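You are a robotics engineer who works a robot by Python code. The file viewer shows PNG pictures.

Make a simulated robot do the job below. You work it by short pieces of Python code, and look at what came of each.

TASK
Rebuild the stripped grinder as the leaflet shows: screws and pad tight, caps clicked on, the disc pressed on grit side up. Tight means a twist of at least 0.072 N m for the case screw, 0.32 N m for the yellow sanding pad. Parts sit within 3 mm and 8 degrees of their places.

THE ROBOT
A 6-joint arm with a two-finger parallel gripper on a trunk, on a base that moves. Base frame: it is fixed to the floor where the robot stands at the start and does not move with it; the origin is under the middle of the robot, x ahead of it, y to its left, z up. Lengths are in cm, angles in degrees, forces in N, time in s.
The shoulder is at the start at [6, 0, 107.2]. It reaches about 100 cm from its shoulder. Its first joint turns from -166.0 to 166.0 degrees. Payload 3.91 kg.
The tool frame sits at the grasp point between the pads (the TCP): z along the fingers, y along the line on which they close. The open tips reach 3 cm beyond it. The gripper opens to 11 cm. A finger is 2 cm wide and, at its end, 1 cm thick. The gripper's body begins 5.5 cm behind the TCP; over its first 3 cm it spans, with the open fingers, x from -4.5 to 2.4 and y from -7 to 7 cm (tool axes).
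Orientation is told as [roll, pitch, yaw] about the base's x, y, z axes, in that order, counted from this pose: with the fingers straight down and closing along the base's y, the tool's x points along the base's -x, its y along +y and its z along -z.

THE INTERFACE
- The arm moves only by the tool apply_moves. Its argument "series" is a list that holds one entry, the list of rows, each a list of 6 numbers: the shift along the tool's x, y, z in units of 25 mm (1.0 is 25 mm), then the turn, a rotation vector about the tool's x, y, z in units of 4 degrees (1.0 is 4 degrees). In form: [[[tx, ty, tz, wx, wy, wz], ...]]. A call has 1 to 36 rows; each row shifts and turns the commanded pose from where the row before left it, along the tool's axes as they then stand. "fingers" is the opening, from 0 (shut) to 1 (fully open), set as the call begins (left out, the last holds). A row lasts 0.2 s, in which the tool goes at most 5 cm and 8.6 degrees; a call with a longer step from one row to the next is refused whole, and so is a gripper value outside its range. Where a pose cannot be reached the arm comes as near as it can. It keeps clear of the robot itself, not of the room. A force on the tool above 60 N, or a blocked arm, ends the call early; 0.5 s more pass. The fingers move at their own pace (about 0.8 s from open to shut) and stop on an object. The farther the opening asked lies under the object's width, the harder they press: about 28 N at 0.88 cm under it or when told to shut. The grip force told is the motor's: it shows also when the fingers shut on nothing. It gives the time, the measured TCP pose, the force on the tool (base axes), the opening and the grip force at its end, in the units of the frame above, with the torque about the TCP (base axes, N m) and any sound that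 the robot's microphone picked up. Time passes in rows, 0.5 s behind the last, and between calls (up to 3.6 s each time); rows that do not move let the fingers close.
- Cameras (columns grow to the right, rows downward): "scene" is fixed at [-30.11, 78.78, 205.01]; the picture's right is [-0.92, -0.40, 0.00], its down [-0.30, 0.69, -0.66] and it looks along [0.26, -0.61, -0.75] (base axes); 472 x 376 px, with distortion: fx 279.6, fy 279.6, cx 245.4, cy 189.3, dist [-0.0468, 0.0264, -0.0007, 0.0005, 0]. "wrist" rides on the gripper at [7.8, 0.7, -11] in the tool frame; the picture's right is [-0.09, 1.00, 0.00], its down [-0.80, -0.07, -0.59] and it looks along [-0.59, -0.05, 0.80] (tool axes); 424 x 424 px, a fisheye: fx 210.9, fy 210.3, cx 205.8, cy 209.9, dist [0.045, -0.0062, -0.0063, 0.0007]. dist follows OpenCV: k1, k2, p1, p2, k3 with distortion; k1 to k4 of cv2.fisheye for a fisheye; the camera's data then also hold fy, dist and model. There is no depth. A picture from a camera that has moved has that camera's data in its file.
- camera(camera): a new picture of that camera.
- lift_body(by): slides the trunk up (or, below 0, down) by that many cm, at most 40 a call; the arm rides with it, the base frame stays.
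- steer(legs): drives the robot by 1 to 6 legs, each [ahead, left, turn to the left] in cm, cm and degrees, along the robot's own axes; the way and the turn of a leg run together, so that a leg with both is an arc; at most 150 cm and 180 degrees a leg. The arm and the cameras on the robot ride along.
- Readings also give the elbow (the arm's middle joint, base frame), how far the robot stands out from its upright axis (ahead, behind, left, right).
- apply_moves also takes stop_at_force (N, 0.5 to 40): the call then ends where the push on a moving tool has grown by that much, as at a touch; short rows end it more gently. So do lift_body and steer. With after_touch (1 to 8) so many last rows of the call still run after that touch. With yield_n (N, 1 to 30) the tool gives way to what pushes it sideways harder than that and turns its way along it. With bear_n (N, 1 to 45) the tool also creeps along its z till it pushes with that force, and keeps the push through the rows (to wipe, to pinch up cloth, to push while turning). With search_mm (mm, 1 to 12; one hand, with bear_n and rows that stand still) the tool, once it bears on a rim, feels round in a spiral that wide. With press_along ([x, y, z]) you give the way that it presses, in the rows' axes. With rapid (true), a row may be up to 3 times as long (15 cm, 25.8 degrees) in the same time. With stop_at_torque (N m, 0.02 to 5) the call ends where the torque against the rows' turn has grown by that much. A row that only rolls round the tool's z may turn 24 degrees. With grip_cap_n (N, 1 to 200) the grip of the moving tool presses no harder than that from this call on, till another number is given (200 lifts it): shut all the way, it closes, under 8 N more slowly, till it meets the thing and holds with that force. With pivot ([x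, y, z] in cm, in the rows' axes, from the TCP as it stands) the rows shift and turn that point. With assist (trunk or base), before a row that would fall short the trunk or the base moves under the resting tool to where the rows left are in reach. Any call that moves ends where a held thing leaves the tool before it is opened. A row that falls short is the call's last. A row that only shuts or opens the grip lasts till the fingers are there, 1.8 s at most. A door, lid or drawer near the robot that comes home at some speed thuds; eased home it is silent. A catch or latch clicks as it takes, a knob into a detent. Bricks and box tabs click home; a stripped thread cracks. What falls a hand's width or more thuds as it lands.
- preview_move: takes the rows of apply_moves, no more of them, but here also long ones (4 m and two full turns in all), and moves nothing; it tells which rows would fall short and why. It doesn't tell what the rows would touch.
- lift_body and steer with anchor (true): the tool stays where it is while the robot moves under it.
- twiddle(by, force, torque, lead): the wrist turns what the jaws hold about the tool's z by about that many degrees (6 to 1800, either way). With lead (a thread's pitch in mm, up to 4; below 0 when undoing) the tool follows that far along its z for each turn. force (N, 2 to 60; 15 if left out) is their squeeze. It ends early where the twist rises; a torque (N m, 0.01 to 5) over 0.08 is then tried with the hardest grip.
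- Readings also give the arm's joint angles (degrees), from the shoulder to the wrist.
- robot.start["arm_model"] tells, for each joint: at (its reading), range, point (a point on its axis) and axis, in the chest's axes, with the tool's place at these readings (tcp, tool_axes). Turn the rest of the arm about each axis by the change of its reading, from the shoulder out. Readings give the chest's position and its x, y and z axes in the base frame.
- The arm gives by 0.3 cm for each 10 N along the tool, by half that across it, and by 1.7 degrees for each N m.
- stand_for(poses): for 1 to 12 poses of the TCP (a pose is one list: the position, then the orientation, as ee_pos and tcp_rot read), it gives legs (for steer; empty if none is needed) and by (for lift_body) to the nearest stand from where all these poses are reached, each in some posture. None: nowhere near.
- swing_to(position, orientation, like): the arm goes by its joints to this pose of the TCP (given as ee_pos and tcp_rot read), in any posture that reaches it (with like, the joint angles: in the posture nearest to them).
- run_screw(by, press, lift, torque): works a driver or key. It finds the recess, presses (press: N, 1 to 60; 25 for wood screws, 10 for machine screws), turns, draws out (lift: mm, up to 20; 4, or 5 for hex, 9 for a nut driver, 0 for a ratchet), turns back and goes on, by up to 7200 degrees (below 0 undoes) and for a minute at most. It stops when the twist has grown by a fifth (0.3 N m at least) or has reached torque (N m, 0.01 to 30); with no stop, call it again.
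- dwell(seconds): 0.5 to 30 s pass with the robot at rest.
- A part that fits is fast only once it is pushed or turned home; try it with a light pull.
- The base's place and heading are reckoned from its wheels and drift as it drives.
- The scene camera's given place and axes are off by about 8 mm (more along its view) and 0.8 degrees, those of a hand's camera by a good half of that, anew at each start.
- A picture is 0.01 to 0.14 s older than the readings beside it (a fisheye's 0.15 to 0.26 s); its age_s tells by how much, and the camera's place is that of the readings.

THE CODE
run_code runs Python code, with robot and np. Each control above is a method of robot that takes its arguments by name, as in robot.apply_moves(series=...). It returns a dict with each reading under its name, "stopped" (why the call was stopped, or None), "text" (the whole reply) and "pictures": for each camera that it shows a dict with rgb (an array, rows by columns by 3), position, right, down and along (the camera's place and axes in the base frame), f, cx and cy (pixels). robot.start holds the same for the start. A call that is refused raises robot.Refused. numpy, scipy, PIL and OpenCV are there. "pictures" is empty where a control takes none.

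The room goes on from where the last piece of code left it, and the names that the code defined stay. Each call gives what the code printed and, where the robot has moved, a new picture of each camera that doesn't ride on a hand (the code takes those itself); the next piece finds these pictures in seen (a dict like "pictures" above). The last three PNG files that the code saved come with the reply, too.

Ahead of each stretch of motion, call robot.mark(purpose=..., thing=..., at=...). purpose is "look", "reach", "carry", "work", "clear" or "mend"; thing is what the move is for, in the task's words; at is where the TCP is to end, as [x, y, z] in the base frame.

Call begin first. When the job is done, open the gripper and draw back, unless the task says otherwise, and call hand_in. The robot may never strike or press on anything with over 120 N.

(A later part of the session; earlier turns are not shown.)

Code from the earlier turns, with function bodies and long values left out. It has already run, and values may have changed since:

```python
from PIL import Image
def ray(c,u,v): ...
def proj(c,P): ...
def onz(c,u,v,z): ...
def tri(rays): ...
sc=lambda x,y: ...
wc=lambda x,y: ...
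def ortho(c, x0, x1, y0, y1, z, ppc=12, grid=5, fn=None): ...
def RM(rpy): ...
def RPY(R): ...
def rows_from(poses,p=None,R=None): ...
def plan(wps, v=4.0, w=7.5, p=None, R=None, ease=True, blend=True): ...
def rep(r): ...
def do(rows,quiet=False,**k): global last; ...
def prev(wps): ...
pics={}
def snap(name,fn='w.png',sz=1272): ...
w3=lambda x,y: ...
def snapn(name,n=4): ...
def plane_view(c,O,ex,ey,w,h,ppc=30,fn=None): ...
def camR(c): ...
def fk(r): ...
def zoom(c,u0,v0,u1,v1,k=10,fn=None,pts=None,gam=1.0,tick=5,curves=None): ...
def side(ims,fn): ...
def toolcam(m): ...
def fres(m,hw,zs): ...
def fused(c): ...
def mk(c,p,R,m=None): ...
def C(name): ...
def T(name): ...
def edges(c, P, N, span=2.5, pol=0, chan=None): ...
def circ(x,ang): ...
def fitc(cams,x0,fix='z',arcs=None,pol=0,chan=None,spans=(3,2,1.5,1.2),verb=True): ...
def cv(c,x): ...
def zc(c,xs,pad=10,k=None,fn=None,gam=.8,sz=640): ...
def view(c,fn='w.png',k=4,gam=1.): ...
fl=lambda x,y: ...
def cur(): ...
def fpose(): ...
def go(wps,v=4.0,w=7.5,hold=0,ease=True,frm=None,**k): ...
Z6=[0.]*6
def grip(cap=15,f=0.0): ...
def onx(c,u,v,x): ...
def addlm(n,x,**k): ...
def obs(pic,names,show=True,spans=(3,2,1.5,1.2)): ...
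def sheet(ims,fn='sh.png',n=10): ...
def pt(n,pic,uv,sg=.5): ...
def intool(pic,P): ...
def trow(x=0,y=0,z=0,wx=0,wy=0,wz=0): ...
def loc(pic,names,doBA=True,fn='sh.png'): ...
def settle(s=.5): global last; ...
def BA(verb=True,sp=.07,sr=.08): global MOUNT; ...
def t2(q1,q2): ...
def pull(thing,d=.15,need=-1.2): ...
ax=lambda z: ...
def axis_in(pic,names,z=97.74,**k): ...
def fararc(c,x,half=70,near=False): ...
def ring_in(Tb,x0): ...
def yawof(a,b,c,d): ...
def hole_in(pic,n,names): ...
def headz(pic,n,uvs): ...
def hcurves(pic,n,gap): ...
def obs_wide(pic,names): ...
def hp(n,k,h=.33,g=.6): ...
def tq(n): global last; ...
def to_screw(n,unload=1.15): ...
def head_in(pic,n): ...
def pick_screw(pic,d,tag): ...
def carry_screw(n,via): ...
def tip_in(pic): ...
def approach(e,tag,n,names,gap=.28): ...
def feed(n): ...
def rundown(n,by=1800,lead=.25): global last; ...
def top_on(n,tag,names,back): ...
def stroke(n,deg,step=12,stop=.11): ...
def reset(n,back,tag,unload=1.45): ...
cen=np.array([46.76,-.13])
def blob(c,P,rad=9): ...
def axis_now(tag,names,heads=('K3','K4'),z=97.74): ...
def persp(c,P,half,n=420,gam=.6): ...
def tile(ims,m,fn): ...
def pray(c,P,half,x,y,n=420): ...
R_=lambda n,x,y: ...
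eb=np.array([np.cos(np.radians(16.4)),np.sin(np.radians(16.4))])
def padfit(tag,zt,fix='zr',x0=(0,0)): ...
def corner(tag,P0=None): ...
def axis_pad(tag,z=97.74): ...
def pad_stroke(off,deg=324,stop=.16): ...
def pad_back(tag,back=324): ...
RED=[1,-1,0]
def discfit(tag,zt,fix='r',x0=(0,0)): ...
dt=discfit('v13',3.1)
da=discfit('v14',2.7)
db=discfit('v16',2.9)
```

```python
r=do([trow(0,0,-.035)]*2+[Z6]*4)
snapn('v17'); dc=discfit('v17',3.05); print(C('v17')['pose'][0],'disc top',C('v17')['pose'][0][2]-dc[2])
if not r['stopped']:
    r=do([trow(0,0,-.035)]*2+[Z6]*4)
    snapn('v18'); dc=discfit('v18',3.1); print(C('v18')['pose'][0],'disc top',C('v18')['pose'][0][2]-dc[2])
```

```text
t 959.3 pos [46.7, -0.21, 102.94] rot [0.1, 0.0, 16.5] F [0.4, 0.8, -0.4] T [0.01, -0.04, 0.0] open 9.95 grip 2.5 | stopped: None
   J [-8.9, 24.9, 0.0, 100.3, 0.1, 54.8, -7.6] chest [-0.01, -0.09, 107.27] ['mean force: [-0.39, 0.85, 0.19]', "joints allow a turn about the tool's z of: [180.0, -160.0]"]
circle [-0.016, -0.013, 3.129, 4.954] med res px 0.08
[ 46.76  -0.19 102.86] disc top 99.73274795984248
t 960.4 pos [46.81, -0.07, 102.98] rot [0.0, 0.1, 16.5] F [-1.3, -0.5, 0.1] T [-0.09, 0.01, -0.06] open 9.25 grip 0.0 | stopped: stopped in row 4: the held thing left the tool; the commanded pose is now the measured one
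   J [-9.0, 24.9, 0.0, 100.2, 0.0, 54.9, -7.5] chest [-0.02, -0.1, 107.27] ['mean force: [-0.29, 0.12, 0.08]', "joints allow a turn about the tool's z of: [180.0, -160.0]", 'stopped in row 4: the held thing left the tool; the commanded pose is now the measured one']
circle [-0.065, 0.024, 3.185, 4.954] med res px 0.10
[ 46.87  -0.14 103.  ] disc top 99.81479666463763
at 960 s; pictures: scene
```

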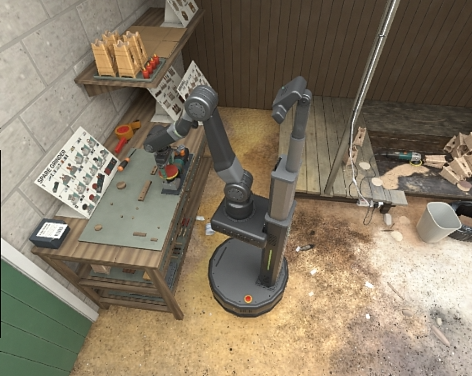

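```python
do([trow(0,0,-.3),Z6],quiet=True)
do([Z6],fingers=.7,grip_cap_n=200,quiet=True)
r=do([trow(0,0,.25)]+[Z6]*9,bear_n=30)
robot.mark(purpose='clear',thing='sanding disc',at=[41,6,113])
do([trow(0,0,-1.0),trow(0,0,-1.4)],quiet=True)
p=np.array([46.8,-.1,104.4])
go([((46.3,.8,108),(0,0,16.4)),((43,5,114),(0,0,16.4))],v=3.2,hold=2,fingers=1.0,frm=(p,cur()[1]))
snapn('w1'); view(pics['w1'],gam=.8); Image.fromarray(pics['w1']['rgb'][::-1,::-1]).resize((1272,1272),Image.LANCZOS).save('w2.png')
```

```text
t 964.6 pos [46.66, -0.14, 102.95] rot [-0.1, -0.1, 16.5] F [-3.3, -1.2, 29.5] T [-0.01, 0.11, -0.03] open 7.64 grip 0.1 | stopped: None
   J [-8.9, 25.2, 0.0, 100.0, 0.0, 54.7, -7.6] chest [-0.09, 0.01, 107.21] ['mean force: [-2.14, -0.15, 28.34]', "joints allow a turn about the tool's z of: [180.0, -160.0]"]
t 966.9 pos [42.66, 4.95, 113.98] rot [0.1, -0.3, 16.5] F [0.0, 0.1, -0.3] T [-0.01, -0.01, 0.01] open 10.97 grip 0.1 | stopped: None
   J [-17.7, 11.4, 0.0, 96.6, 0.1, 71.6, 1.2] chest [-0.0, -0.02, 107.19] ['mean force: [-0.03, 0.16, 0.21]', "joints allow a turn about the tool's z of: [170.0, -170.0]"]
at 967 s; pictures: scene, w.png, w2.png
```

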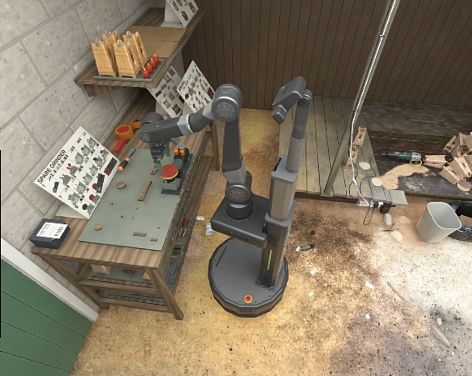

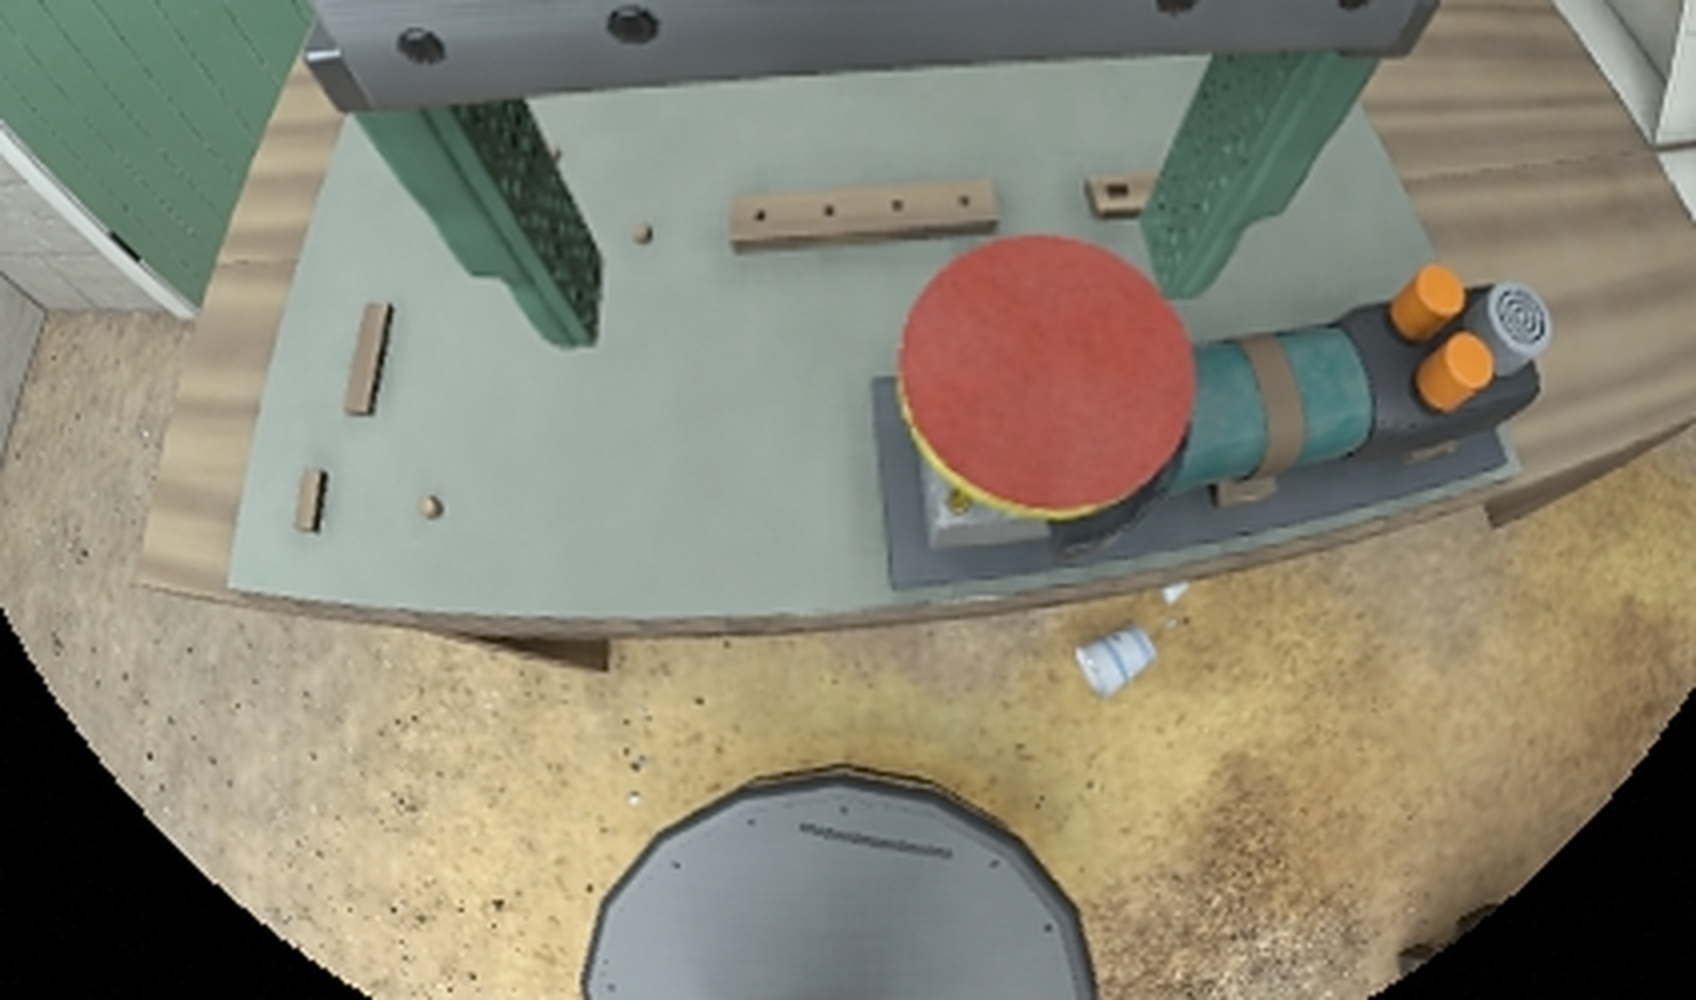

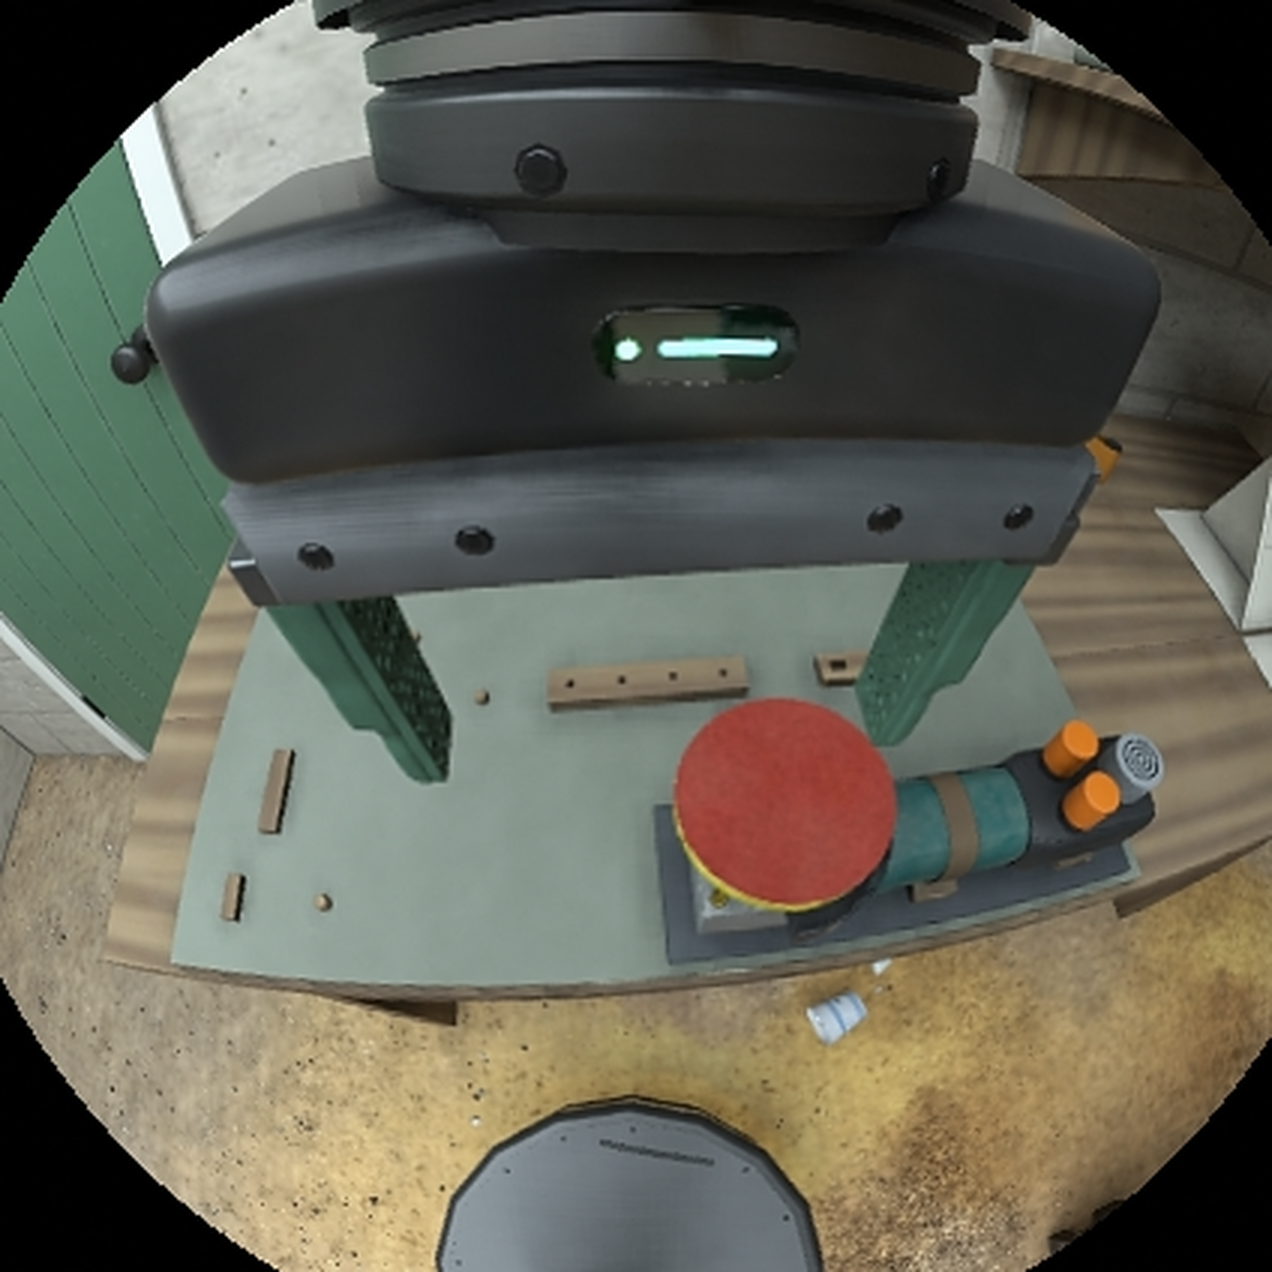

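```python
loc('w1',['capN','capF']); c=C('w1')
dd=fitc(c,[*cen,99.8,4.954],fix='r',pol=-1,chan=RED,spans=(4,2,1.5)); print('disc off',dd[:2]-cen)
Ed=np.array([[*(cen+t*eb),94.9] for t in np.arange(-5.6,-3,.4)]+[[*(cen-5.65*eb),z] for z in (95.5,96.2,96.85)])
a=np.radians(np.arange(-163.6,-80,6)); W=np.stack([cen[0]+5.65*np.cos(a),cen[1]+5.65*np.sin(a),0*a+96.85],1)
zoom(pics['w1'],115,100,205,195,9,'z.png',gam=.6,curves=[proj(c,Ed),proj(c,W),cv(c,dd)])
s0=robot.start['pictures']['scene']['rgb']; s1=robot.camera(camera='scene')['pictures']['scene']['rgb']
side([Image.fromarray(s[20:270,10:250]).resize((840,875),Image.LANCZOS) for s in (s0,s1)],'z2.png')
```

```text
mount [-0.09  0.21 -0.36  0.16 -0.27  0.13] rms 0.49
w1 pose [ 42.73   4.91 113.93] [ 0.09 -0.31 16.46] {'capN': 0.1, 'capF': 0.1}
circle [46.744, -0.108, 99.877, 4.954] med res px 0.07
disc off [-0.02  0.02]
at 967 s; pictures: sh.png, z.png, z2.png
```

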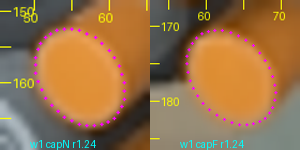

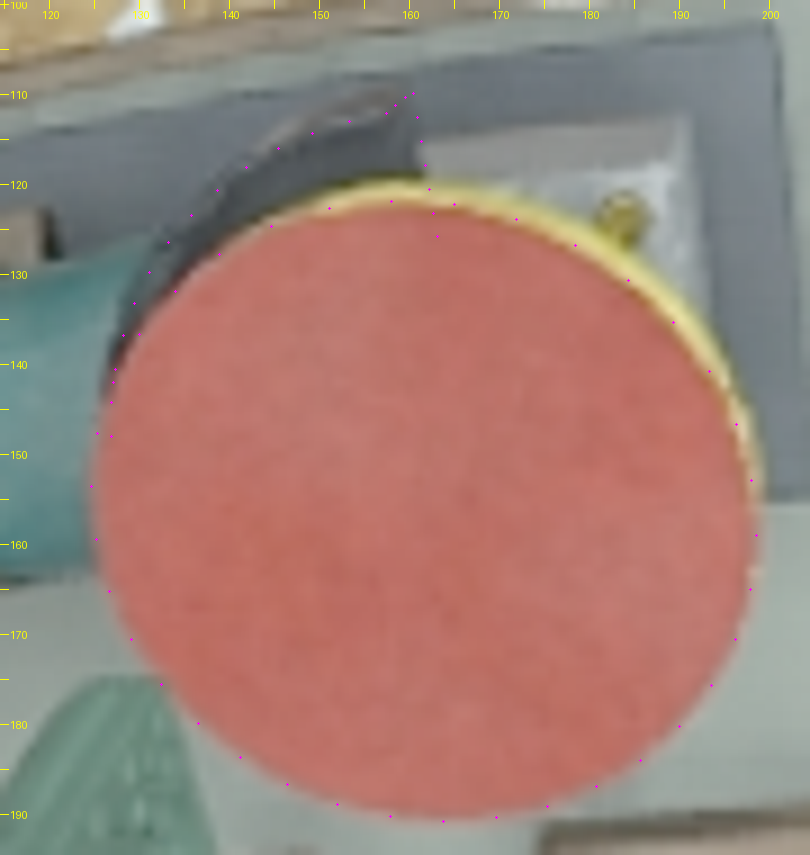

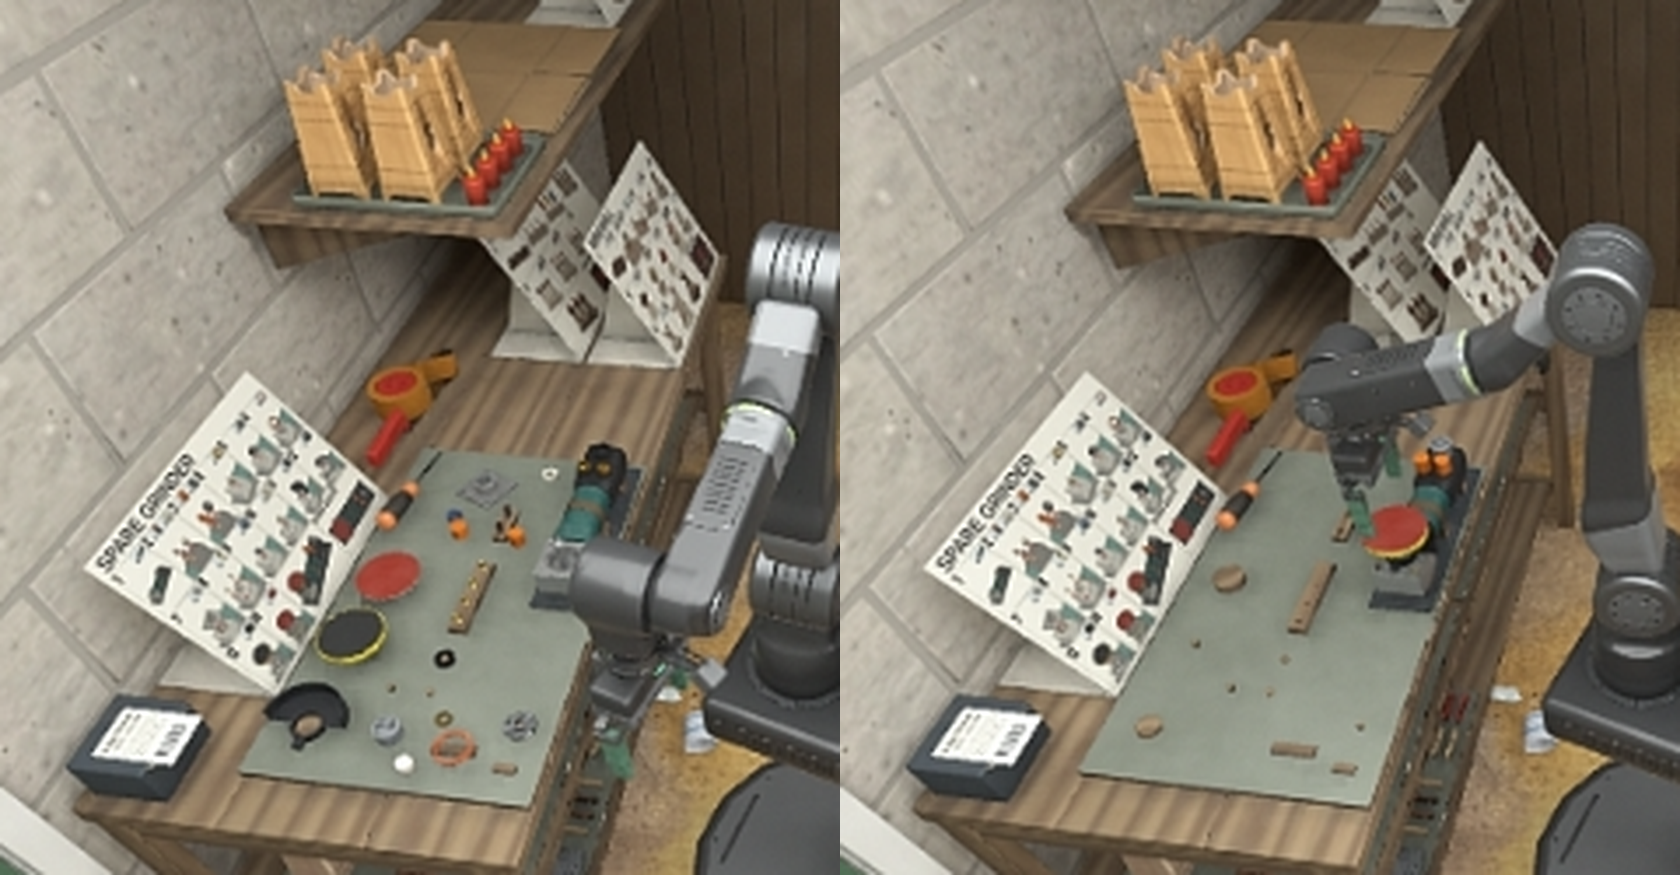

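Request:
hand_in()

```text
Handed in.
```

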